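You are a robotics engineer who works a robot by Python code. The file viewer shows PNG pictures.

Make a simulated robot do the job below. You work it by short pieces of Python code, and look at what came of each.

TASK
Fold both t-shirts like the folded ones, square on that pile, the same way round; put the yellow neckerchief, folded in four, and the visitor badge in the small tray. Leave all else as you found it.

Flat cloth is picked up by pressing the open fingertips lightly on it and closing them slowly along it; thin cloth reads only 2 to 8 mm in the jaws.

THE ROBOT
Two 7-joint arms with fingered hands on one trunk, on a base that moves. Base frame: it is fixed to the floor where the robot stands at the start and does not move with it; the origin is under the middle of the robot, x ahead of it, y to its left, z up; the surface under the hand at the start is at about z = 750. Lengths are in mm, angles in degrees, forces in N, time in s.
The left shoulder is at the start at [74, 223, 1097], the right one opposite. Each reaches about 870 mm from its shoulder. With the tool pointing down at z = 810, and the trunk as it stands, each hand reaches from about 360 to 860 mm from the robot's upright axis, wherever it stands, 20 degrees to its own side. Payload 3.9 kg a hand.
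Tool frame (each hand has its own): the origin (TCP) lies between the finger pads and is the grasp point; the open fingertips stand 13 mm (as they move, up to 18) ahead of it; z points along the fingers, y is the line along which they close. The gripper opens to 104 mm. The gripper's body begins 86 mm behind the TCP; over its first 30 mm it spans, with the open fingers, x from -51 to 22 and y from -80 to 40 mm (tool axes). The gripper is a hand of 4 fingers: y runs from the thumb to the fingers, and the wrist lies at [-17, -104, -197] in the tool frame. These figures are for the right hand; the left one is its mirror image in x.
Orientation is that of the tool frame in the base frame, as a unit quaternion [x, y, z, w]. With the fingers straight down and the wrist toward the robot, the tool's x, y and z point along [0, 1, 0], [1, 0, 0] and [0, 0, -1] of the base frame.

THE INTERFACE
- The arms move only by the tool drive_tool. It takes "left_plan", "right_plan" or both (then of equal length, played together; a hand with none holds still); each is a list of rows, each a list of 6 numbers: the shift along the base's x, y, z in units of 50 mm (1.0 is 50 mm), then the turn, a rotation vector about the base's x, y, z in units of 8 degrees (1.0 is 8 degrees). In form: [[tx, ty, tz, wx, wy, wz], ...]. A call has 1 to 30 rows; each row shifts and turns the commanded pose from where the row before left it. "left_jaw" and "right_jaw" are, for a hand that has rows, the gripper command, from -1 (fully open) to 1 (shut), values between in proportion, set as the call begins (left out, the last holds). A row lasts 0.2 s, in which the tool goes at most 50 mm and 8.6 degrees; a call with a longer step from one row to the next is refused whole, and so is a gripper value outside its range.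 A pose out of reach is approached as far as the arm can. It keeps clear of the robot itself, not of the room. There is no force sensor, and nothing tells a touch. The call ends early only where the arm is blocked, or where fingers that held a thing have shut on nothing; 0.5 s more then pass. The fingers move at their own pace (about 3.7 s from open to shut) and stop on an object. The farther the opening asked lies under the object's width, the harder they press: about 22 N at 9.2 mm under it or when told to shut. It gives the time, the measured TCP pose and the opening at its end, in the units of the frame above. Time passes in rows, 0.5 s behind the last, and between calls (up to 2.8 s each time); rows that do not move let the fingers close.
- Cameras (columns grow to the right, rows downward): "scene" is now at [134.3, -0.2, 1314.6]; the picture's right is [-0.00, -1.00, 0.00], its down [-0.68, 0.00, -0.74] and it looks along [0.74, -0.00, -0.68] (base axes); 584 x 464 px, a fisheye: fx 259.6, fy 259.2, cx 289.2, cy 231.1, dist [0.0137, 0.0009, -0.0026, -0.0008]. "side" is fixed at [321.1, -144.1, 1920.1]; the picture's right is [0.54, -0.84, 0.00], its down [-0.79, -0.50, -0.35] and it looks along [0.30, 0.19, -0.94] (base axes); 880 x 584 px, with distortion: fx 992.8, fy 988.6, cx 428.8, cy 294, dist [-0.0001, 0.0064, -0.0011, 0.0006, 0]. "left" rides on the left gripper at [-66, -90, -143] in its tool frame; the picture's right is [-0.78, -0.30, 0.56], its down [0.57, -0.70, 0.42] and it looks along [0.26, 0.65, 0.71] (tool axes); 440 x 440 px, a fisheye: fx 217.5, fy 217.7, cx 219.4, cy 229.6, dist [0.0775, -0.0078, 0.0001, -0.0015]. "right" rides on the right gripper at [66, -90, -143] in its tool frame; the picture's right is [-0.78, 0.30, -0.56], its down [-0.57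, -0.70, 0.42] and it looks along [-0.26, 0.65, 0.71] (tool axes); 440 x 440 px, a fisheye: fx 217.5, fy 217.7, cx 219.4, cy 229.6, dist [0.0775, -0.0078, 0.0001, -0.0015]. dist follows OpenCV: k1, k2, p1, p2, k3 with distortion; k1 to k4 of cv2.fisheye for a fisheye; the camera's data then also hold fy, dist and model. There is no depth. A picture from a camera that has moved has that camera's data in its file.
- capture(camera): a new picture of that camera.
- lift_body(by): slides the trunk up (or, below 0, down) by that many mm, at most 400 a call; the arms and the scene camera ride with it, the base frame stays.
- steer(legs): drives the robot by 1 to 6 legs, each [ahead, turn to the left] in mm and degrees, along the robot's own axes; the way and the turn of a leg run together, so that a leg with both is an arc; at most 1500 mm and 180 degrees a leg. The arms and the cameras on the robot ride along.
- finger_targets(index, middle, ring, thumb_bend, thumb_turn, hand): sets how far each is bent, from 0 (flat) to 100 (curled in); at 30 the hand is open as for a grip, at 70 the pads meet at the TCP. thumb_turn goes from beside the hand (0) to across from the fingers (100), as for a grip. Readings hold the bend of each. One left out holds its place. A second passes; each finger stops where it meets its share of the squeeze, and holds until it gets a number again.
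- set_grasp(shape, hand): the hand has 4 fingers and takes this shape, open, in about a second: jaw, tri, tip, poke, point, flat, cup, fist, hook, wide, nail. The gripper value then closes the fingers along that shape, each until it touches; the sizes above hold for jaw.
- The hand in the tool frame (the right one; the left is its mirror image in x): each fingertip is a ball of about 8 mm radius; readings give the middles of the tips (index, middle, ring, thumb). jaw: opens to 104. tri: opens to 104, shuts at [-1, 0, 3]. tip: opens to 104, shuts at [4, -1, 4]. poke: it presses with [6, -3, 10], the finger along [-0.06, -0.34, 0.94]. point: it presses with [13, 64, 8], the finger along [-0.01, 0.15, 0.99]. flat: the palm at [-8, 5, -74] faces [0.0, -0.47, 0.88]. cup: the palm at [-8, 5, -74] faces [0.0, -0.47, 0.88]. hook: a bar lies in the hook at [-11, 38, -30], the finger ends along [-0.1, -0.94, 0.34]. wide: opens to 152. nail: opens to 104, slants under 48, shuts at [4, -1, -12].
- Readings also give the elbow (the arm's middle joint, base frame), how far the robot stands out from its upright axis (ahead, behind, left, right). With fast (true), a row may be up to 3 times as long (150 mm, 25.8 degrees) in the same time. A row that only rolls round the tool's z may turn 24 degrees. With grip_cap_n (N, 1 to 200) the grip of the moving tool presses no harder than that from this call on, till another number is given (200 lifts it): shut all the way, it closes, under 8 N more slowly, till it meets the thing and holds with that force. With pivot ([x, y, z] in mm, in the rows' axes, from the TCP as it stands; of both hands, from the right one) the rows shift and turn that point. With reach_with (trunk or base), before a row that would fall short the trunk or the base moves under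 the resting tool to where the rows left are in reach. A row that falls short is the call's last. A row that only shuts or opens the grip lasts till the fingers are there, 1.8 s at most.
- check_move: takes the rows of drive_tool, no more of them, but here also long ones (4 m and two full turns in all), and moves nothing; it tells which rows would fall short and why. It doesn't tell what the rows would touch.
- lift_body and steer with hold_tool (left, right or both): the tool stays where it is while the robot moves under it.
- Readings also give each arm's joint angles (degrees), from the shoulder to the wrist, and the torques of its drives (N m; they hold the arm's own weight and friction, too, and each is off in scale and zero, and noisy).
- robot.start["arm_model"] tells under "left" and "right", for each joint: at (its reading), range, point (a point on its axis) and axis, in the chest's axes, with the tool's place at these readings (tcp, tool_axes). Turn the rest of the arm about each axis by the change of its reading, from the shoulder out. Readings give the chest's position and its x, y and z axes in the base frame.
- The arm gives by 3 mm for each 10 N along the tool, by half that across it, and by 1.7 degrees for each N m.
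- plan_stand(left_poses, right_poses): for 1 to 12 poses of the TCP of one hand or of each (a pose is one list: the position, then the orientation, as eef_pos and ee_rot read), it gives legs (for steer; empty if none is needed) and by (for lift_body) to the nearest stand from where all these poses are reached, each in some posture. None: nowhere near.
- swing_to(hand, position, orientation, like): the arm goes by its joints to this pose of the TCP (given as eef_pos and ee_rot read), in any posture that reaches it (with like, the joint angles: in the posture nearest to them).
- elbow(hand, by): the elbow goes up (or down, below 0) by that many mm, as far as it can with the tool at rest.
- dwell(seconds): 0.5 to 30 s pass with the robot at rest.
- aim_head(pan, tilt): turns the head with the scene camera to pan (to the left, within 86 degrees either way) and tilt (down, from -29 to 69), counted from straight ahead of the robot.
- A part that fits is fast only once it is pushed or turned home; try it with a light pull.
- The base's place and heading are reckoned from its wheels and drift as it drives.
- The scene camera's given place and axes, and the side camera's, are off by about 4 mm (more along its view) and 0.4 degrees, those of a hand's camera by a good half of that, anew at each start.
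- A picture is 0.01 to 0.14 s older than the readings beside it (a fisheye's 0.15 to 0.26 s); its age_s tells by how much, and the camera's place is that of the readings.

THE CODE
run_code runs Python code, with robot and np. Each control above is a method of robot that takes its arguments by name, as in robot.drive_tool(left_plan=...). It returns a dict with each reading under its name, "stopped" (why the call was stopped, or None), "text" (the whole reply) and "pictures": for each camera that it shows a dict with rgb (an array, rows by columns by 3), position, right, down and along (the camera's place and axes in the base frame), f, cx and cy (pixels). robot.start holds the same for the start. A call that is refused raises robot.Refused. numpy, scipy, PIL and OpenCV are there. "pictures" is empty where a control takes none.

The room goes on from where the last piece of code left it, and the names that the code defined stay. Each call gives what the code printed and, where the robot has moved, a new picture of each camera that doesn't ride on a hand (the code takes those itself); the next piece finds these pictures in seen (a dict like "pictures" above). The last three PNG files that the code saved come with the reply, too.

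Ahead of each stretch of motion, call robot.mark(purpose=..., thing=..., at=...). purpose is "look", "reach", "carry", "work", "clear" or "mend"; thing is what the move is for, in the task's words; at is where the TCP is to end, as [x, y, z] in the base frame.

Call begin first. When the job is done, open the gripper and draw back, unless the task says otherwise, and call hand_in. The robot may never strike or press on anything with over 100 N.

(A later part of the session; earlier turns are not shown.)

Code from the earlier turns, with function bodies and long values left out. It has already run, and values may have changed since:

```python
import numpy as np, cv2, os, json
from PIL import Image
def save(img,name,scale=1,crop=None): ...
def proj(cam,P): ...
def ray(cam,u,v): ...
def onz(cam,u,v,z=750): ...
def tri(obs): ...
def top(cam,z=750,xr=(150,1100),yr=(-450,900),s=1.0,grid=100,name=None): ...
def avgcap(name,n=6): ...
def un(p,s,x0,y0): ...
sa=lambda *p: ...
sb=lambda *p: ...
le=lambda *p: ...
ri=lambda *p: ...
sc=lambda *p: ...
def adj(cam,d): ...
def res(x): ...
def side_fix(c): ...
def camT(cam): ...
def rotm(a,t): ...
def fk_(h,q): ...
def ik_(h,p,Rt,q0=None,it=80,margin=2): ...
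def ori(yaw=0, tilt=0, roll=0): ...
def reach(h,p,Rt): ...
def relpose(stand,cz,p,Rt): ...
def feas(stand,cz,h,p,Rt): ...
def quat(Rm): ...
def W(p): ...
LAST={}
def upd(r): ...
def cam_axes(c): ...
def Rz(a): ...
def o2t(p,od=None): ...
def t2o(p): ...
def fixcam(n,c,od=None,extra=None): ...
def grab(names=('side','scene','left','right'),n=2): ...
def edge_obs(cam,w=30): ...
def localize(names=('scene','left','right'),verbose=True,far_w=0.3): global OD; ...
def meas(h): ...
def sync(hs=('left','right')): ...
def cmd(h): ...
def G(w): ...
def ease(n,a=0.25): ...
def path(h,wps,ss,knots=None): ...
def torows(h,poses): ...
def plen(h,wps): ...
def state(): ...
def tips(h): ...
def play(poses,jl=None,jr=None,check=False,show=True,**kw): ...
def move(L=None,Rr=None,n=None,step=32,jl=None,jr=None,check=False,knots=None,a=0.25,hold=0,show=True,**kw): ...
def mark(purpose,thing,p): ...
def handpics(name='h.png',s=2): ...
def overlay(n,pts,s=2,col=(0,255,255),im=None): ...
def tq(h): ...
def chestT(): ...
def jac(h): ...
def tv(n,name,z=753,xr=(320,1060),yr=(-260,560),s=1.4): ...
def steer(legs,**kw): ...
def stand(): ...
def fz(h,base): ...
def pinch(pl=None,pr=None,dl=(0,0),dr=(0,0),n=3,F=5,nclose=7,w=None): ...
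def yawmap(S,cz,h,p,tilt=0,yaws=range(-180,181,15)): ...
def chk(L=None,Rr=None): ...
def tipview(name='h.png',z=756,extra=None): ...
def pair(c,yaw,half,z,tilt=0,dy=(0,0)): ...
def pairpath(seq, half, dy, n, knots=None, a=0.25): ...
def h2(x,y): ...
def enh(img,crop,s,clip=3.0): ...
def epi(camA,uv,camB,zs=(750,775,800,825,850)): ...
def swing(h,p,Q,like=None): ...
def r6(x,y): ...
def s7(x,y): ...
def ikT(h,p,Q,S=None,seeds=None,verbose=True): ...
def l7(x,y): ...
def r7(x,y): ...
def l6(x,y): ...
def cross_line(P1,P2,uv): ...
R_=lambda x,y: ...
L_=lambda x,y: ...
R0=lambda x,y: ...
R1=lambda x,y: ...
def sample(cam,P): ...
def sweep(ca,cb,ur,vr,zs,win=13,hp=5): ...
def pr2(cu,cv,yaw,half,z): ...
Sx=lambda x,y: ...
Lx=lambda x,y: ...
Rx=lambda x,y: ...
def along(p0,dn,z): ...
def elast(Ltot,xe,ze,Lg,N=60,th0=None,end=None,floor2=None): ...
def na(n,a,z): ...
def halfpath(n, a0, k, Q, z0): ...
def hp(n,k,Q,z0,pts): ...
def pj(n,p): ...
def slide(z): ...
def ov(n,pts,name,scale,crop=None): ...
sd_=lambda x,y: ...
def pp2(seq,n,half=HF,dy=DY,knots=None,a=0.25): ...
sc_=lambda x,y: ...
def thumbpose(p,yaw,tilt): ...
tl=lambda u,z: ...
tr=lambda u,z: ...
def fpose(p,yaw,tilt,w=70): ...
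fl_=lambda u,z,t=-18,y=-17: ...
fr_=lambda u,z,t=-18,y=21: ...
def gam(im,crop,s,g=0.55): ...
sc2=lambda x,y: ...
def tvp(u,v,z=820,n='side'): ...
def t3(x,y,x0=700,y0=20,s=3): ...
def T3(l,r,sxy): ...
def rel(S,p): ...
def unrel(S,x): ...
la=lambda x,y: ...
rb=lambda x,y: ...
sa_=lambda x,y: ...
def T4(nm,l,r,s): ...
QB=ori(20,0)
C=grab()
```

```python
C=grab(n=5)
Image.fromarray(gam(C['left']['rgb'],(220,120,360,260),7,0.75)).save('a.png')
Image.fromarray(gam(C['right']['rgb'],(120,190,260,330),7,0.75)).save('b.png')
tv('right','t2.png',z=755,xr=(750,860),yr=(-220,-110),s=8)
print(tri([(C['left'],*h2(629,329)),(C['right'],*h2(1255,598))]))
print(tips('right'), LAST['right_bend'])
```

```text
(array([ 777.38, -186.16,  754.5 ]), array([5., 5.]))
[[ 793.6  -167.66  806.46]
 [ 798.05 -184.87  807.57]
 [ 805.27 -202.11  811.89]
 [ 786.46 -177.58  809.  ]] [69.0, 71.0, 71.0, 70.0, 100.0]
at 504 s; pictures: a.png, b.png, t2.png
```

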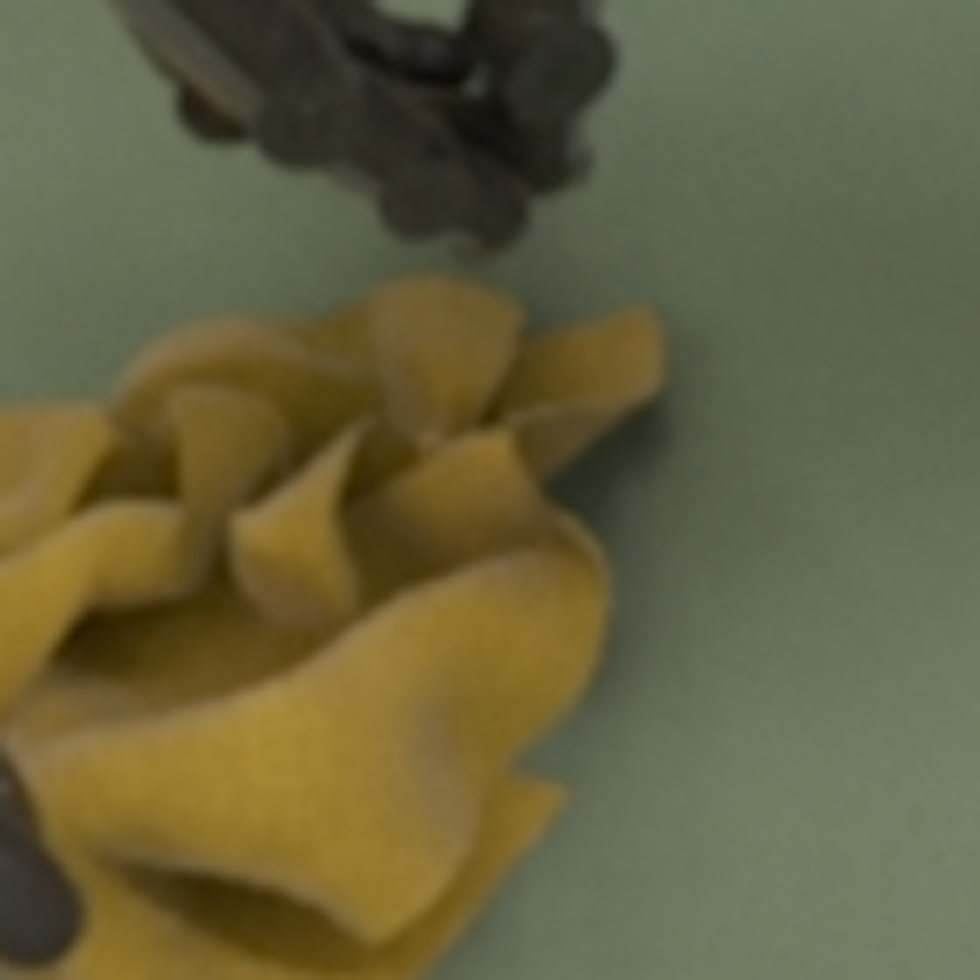

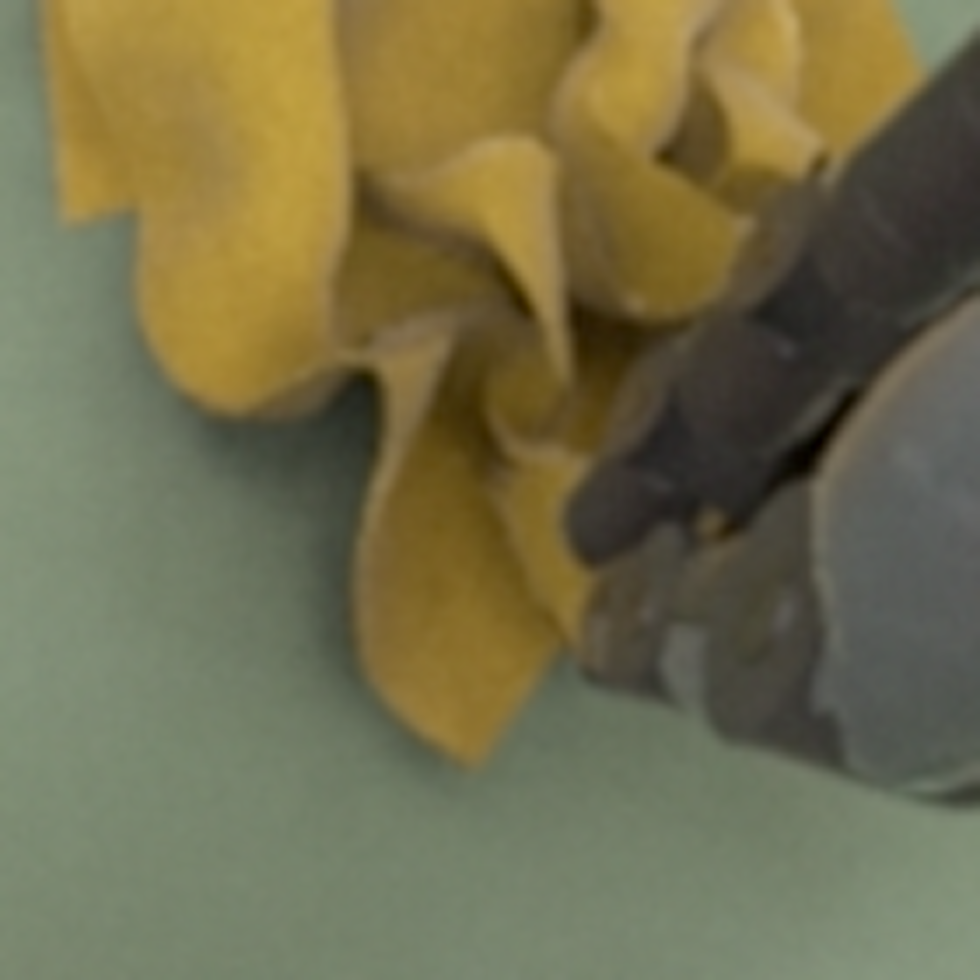

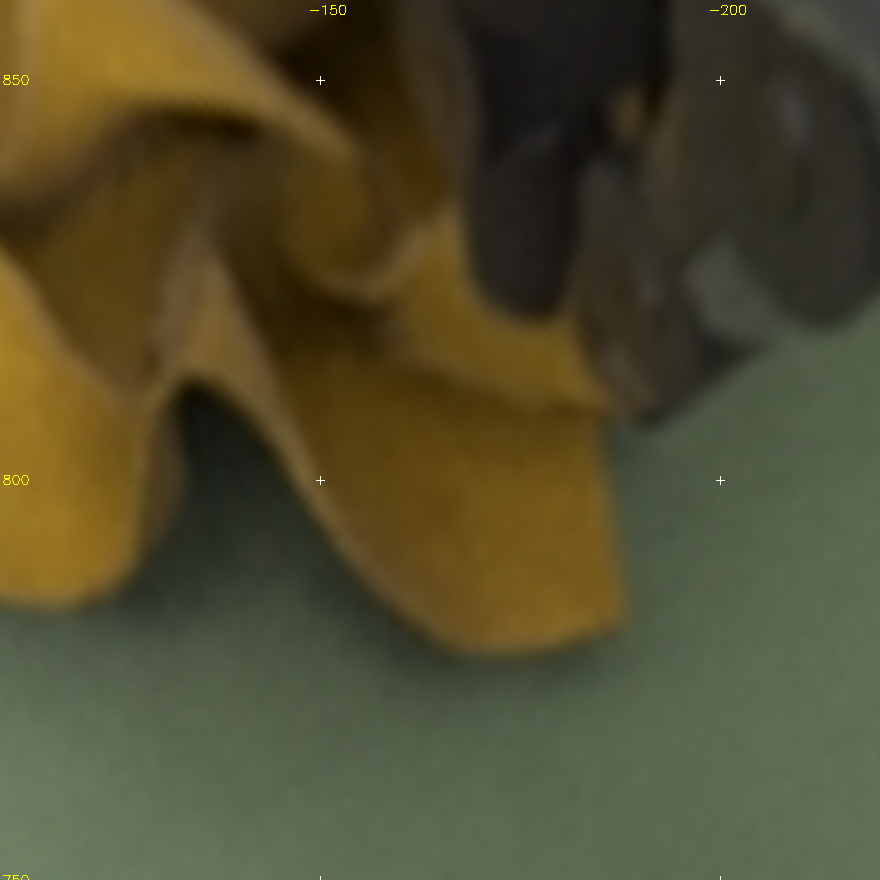

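```python
S_=stand()
for y in (-100,-90,-75,-60,45,60,75):
    for t in (0,8):
        q=feas(S_[:3],S_[3],'right',np.array([792,-178,764.]),ori(y,t)); print(y,t,None if q is None else np.round(q))
print(chk(None,[((790,-178,830),ori(-30,0)),((792,-178,815),ori(-80,0)),((792,-178,766),ori(-80,0))]))
print(chk(None,[((790,-178,815),ori(65,0)),((792,-178,766),ori(65,0))]))
```

```text
-100 0 None
-100 8 None
-90 0 None
-90 8 None
-75 0 [ 56.  -4. -22.  11. -17. -64. 101.]
-75 8 [ 56.  -3. -58.  11.   7. -66. 111.]
-60 0 [ 42.   1. -22.  36. -20. -64.  84.]
-60 8 [ 39.  -0. -25.  36. -29. -64.  92.]
45 0 [ 57.  17. -35.  20.  83. -52. -69.]
45 8 [ 50.  16. -14.  27.  73. -55. -75.]
60 0 None
60 8 None
75 0 None
75 8 None
every row is in reach
True
right hand would fall short: row 1, 2 (row 1: the arm is stretched; short by 2.0 mm and 4.0 degrees; the last pose is in reach with the trunk moved by -100.0 mm; with reach_with the robot looks for a place from which the rows are in reach)
False
at 504 s; pictures: scene, side
```

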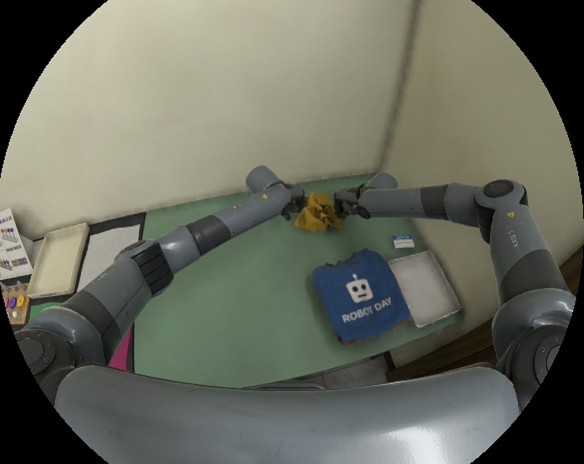

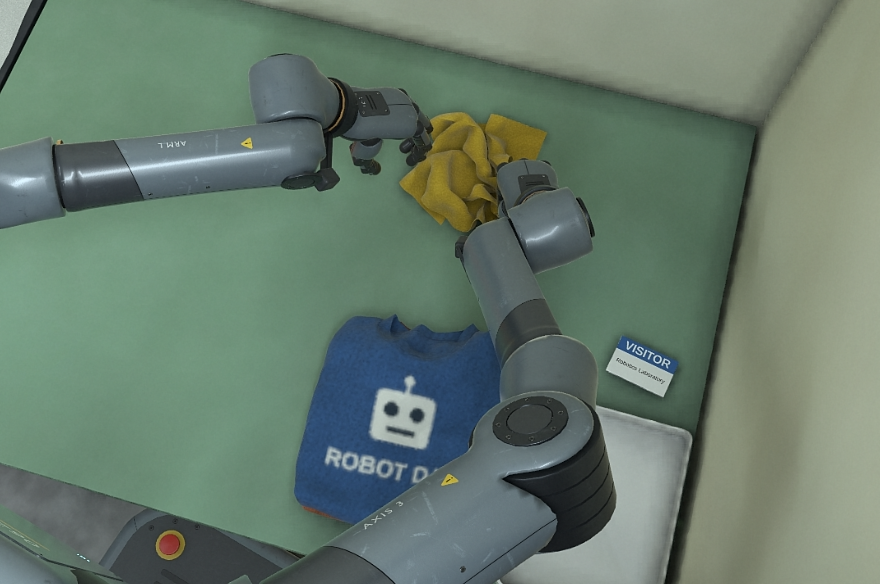

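```python
sync()
QD=ori(20,-12)
move(Rr=[((780,-176,785),QD),((786,-174,769),QD),((787,-174,763.5),QD)],n=6)
move(Rr=[((748,-184,763.5),QD)],n=6)
C=grab()
Image.fromarray(gam(C['left']['rgb'],(220,120,380,280),6,0.75)).save('a.png')
Image.fromarray(gam(C['right']['rgb'],(100,150,260,310),6,0.75)).save('b.png'); print(tips('right'))
```

```text
left [809.3 -13.  824.2] err [-0.7  0.9  0.8] rot err 0.0 w 31.7 q [50.3, 18.5, -58.7, 63.0, 43.4, -44.3, 15.9] tq [18.31, 1.75, 6.18, 4.47, -0.89, 0.72, 0.03]
right [ 788.8 -172.   768.3] err [1.8 2.  4.8] rot err 0.4 w 0.0 q [68.2, 29.4, -97.5, 45.9, 102.2, -32.2, -6.3] tq [13.1, 4.78, 2.08, -0.29, -0.65, -0.18, -0.01]
left [809.4 -13.4 824. ] err [-0.6  0.6  0.6] rot err 0.0 w 31.7 q [50.3, 18.5, -58.7, 63.0, 43.4, -44.3, 15.9] tq [18.41, 2.25, 6.11, 4.66, -0.92, 0.7, 0.04]
right [ 750.9 -182.5  768.5] err [2.9 1.5 5. ] rot err 0.4 w 0.0 q [71.7, 40.1, -107.7, 65.1, 94.6, -23.9, 8.7] tq [12.13, 4.47, 2.65, 0.52, -0.4, -0.43, -0.03]
[[ 748.41 -176.54  765.08]
 [ 754.5  -192.21  764.52]
 [ 761.2  -209.87  768.38]
 [ 746.55 -185.94  766.83]]
at 509 s; pictures: scene, side, a.png, b.png
```

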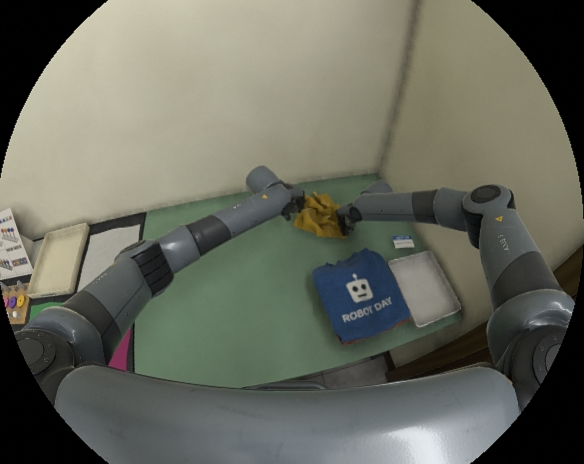

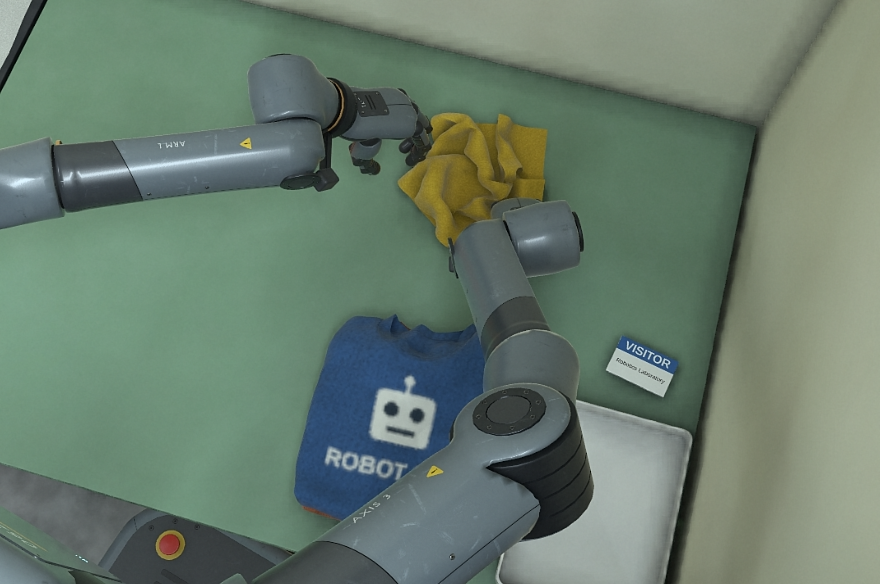

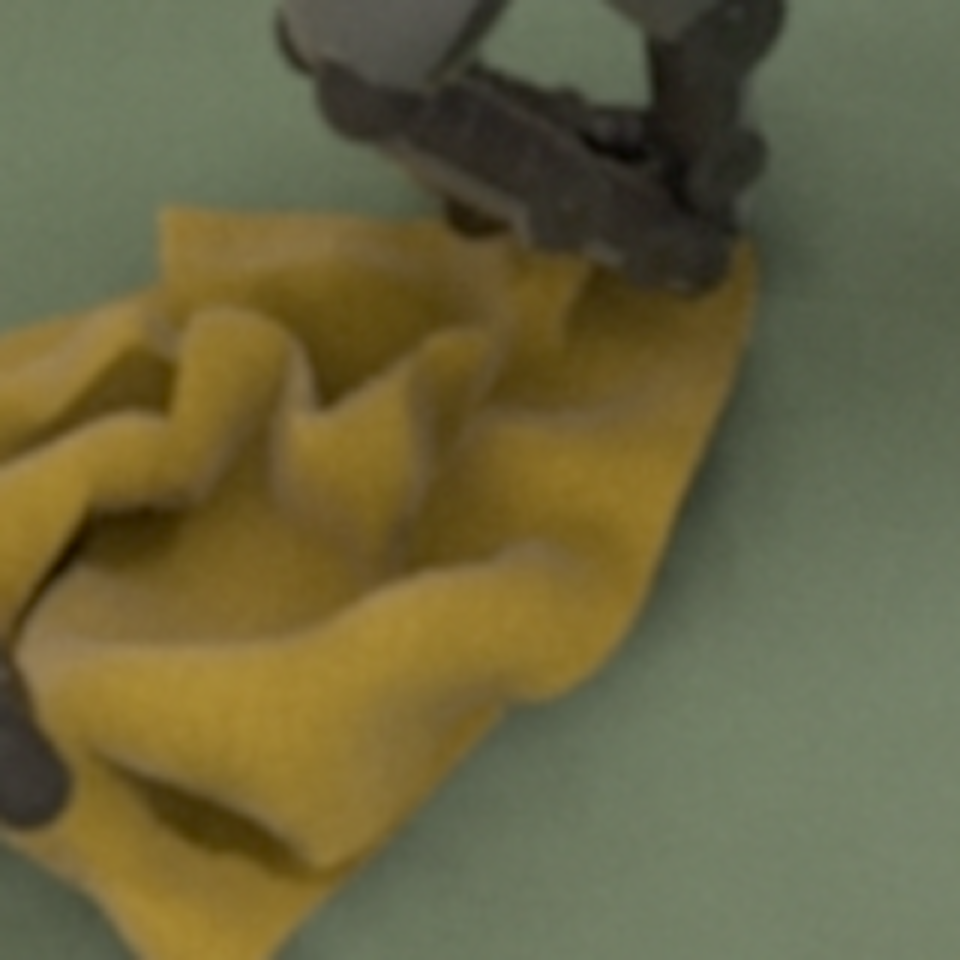

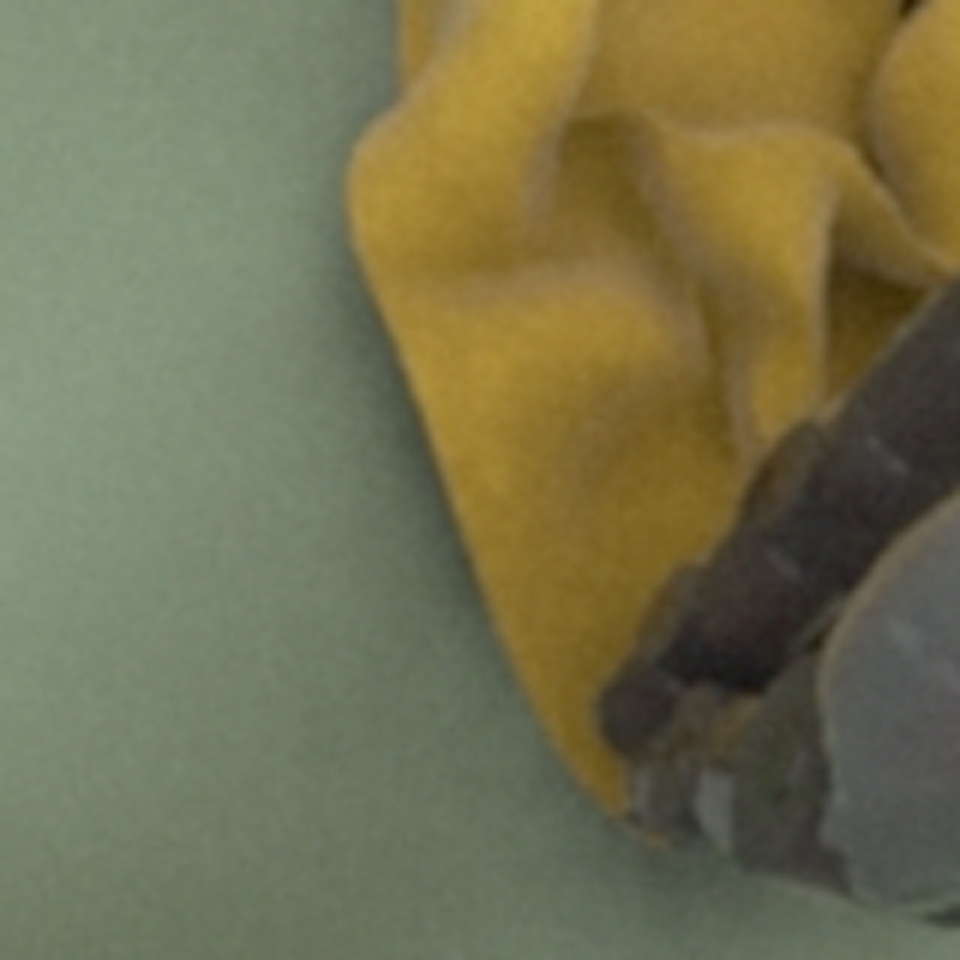

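```python
move(Rr=[((748,-184,778),QD),((752,-182,792),ori(24,-2))],n=4,jr=G(36),hold=2)
C=grab()
tv('right','t2.png',z=757,xr=(710,850),yr=(-230,-80),s=6)
Image.fromarray(gam(C['left']['rgb'],(220,120,380,280),6,0.75)).save('a.png')
tipview('h.png',757); print(tips('right'))
```

```text
left [810.1 -13.7 823.6] err [0.2 0.3 0.2] rot err 0.0 w 31.7 q [50.3, 18.5, -58.6, 63.1, 43.4, -44.4, 15.9] tq [18.27, 1.79, 6.1, 4.48, -0.95, 0.74, 0.03]
right [ 752.2 -181.3  792.3] err [0.2 0.7 0.3] rot err 0.4 w 33.1 q [73.1, 47.9, -110.0, 75.5, 88.5, -11.9, 11.0] tq [16.73, 6.07, 6.34, -1.26, -0.82, 0.63, -0.01]
[[ 772.28 -162.59  787.92]
 [ 780.24 -180.83  787.52]
 [ 789.59 -199.45  790.47]
 [ 727.82 -191.65  789.85]]
at 512 s; pictures: scene, side, t2.png, a.png, h.png
```

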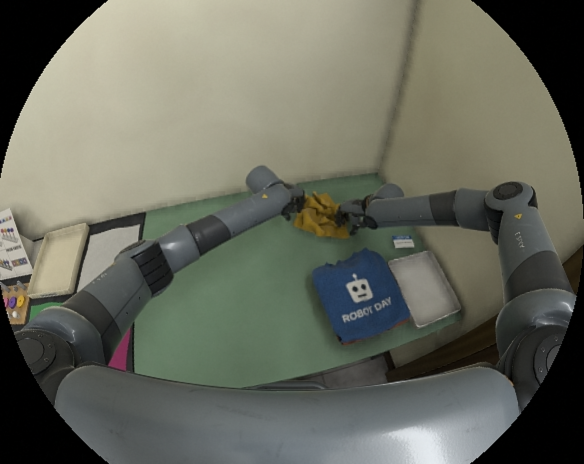

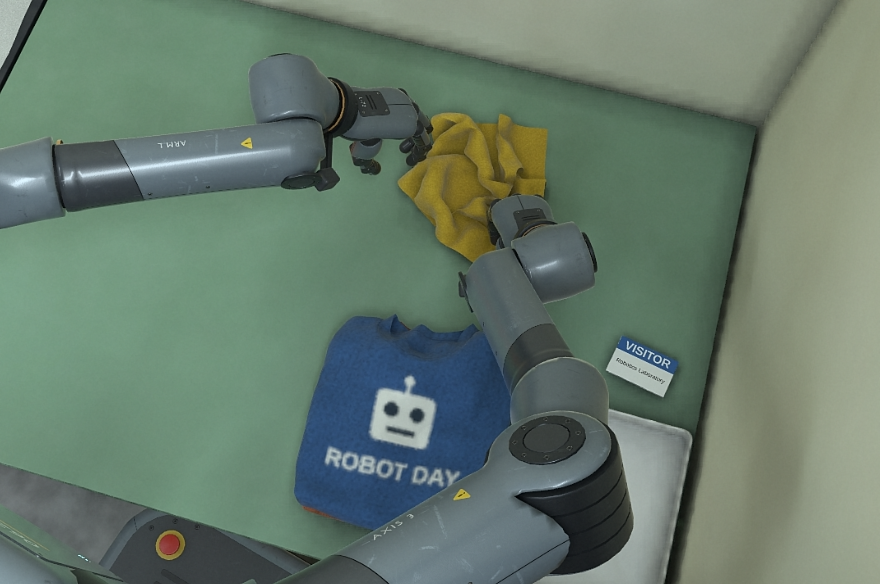

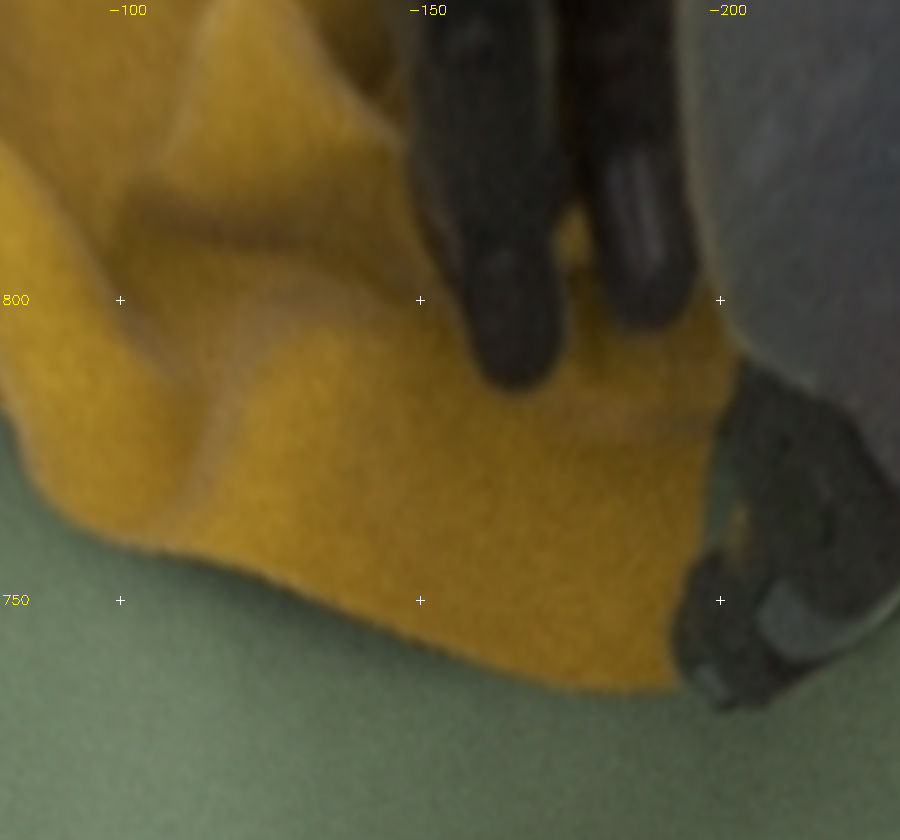

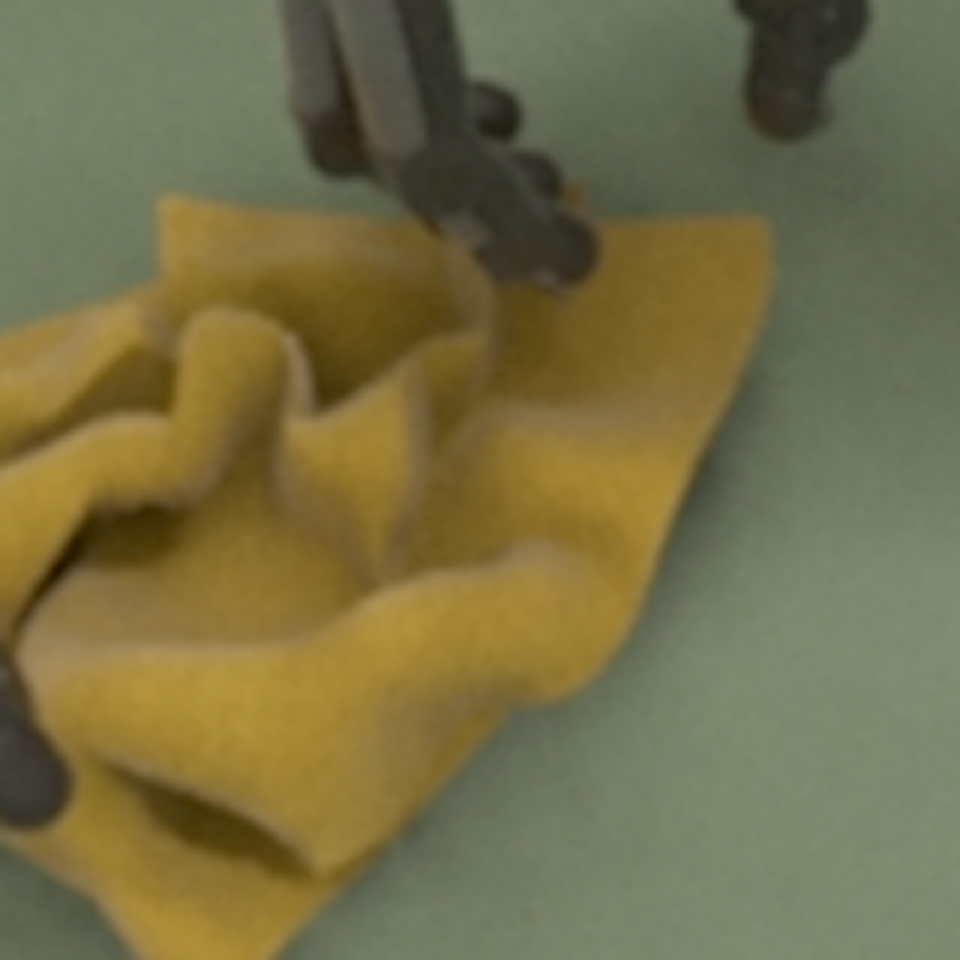

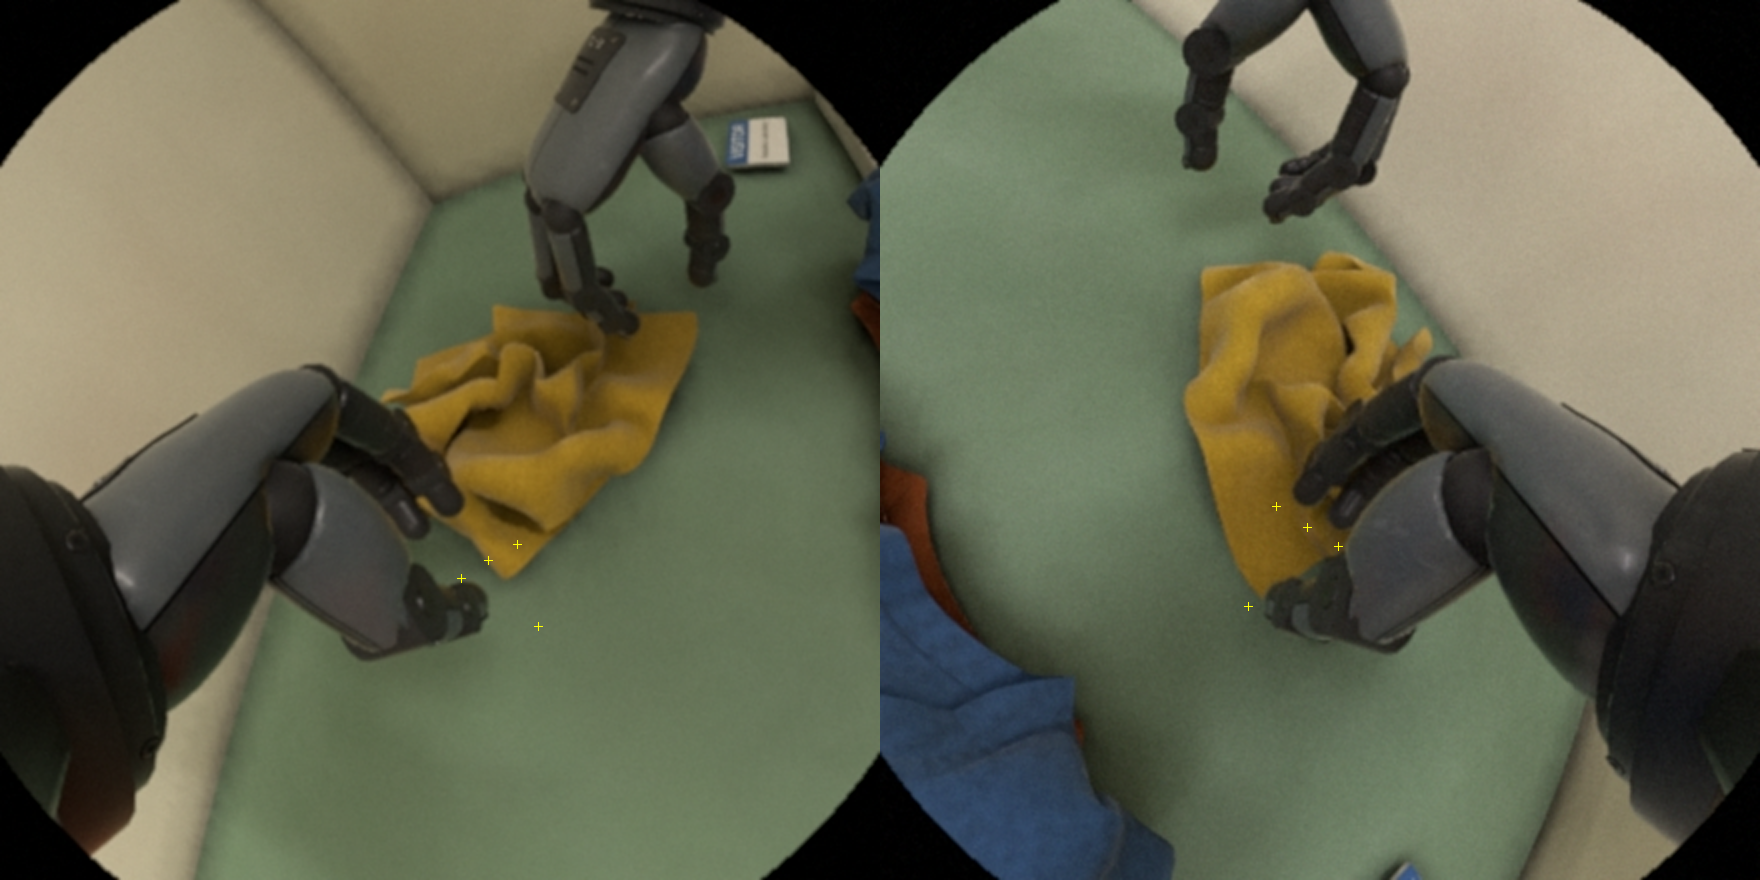

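```python
QB=ori(22,1.5)
move(Rr=[((757,-178,778),QB),((758,-178,765),QB)],n=4,jr=G(30))
print(tips('right'))
move(Rr=[((756,-178,765),QB)],n=2,jr=1,hold=6)
move(Rr=[((760,-174,815),QB)],n=4)
C=grab()
handpics('h.png')
```

```text
left [809.  -13.5 824.4] err [-0.9  0.5  1. ] rot err 0.0 w 31.7 q [50.3, 18.5, -58.6, 63.2, 43.4, -44.4, 15.9] tq [18.0, 2.55, 6.37, 4.67, -0.94, 0.61, 0.08]
right [ 758.2 -176.9  769.1] err [0.2 1.1 4.1] rot err 0.2 w 31.0 q [66.0, 46.0, -106.0, 71.5, 69.9, -8.0, 26.0] tq [12.99, 3.99, 4.57, 0.07, -0.79, 0.2, -0.01]
[[ 776.32 -160.31  765.91]
 [ 783.42 -179.01  764.97]
 [ 790.9  -197.35  768.34]
 [ 735.78 -186.06  765.67]]
left [809.3 -13.1 824.4] err [-0.7  0.8  1. ] rot err 0.0 w 31.7 q [50.3, 18.6, -58.6, 63.2, 43.4, -44.4, 15.9] tq [18.53, 2.03, 6.17, 4.72, -0.91, 0.68, 0.03]
right [ 756.7 -176.2  769.8] err [0.7 1.8 4.8] rot err 0.3 w 0.0 q [65.3, 46.6, -105.0, 72.2, 68.1, -8.4, 26.9] tq [12.79, 4.79, 4.25, -0.2, -0.66, 0.25, -0.04]
left [810.2 -13.6 823.7] err [0.2 0.4 0.3] rot err 0.0 w 31.7 q [50.3, 18.6, -58.6, 63.3, 43.4, -44.4, 15.9] tq [18.22, 2.08, 6.21, 4.61, -0.92, 0.7, 0.03]
right [ 759.7 -172.4  815.2] err [-0.3  1.6  0.2] rot err 0.3 w 0.0 q [68.9, 52.0, -103.0, 80.2, 67.4, -13.0, 28.3] tq [15.97, 5.78, 6.76, -0.11, -0.78, 0.63, 0.04]
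at 517 s; pictures: scene, side, h.png
```

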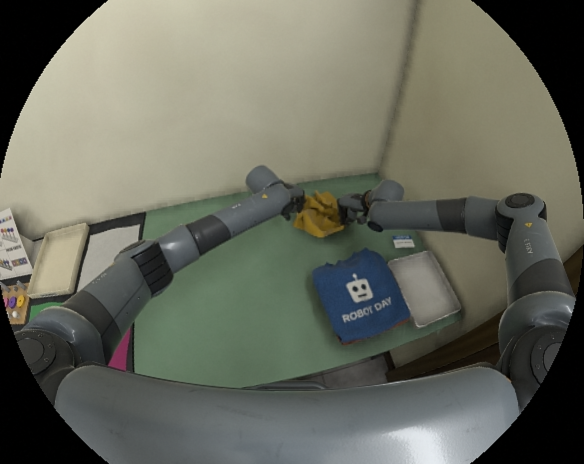

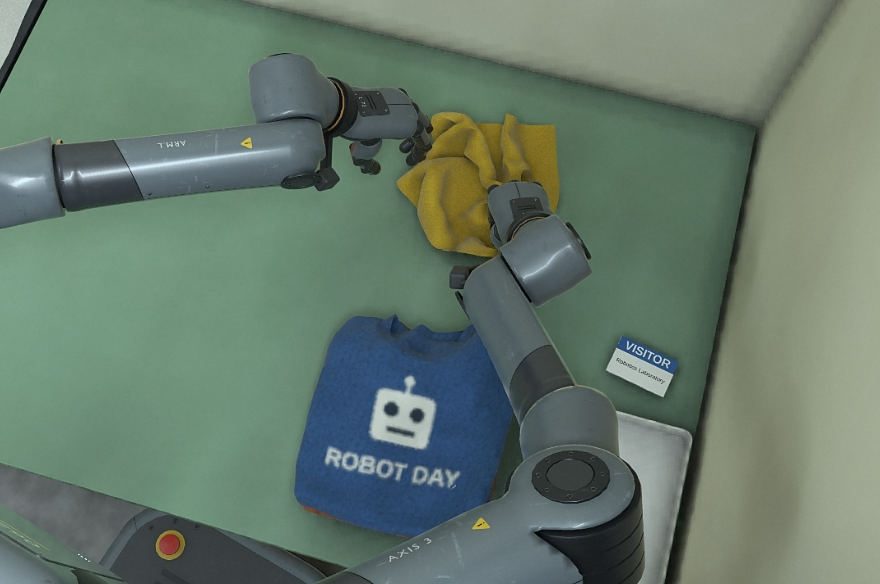

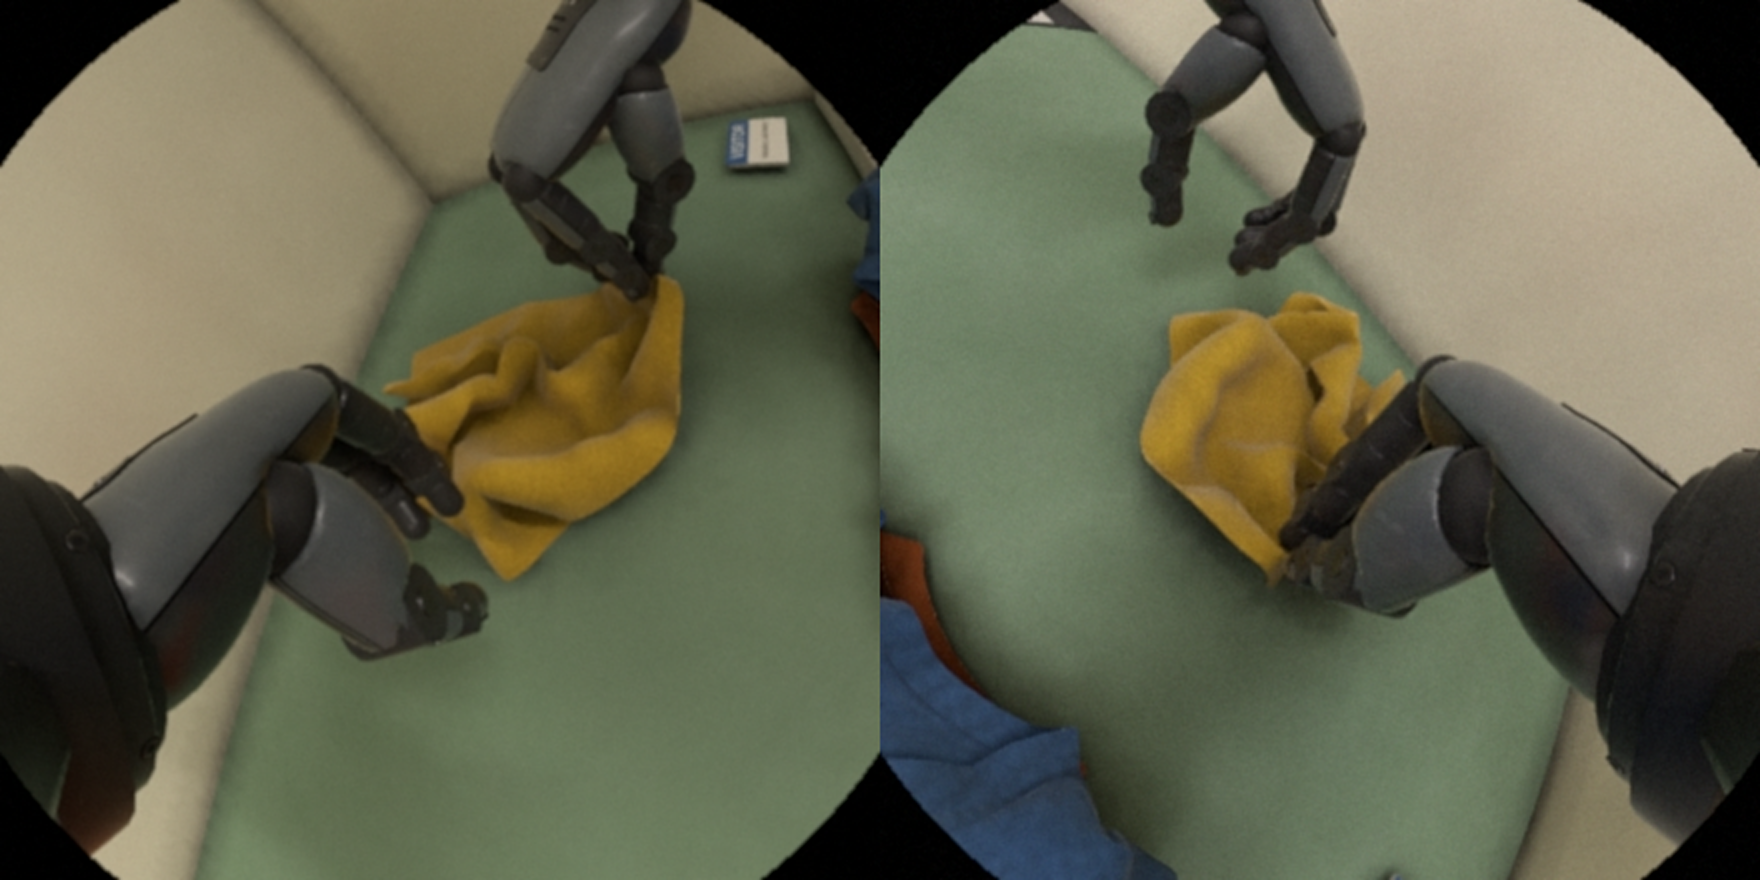

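```python
Lw=[((780,-8,835),ori(-38,0)),((745,-15,835),ori(-25,0))]
Rw=[((790,-160,890),ori(15,2)),((835,-140,960),ori(10,4))]
if chk(Lw,Rw):
    move(L=Lw,Rr=Rw,n=9)
    C=grab(n=3)
    handpics('h.png')
    save(C['scene']['rgb'],'s.png',7,(260,160,390,270))
    save(C['side']['rgb'],'s2.png',4,(340,40,640,300))
```

```text
every row is in reach
left [744.7 -14.9 835.2] err [-0.3  0.1  0.2] rot err 0.4 w 31.7 q [39.1, 17.7, -57.8, 80.9, 12.7, -62.8, 54.7] tq [16.23, -0.41, 5.79, 5.52, -1.14, 0.45, -0.01]
right [ 834.9 -139.4  959.9] err [-0.1  0.6 -0.1] rot err 0.2 w 0.0 q [79.3, 51.5, -94.4, 82.2, 65.7, -30.3, 42.7] tq [18.47, 4.91, 8.56, -0.33, -1.21, 0.64, 0.12]
at 520 s; pictures: scene, side, h.png, s.png, s2.png
```

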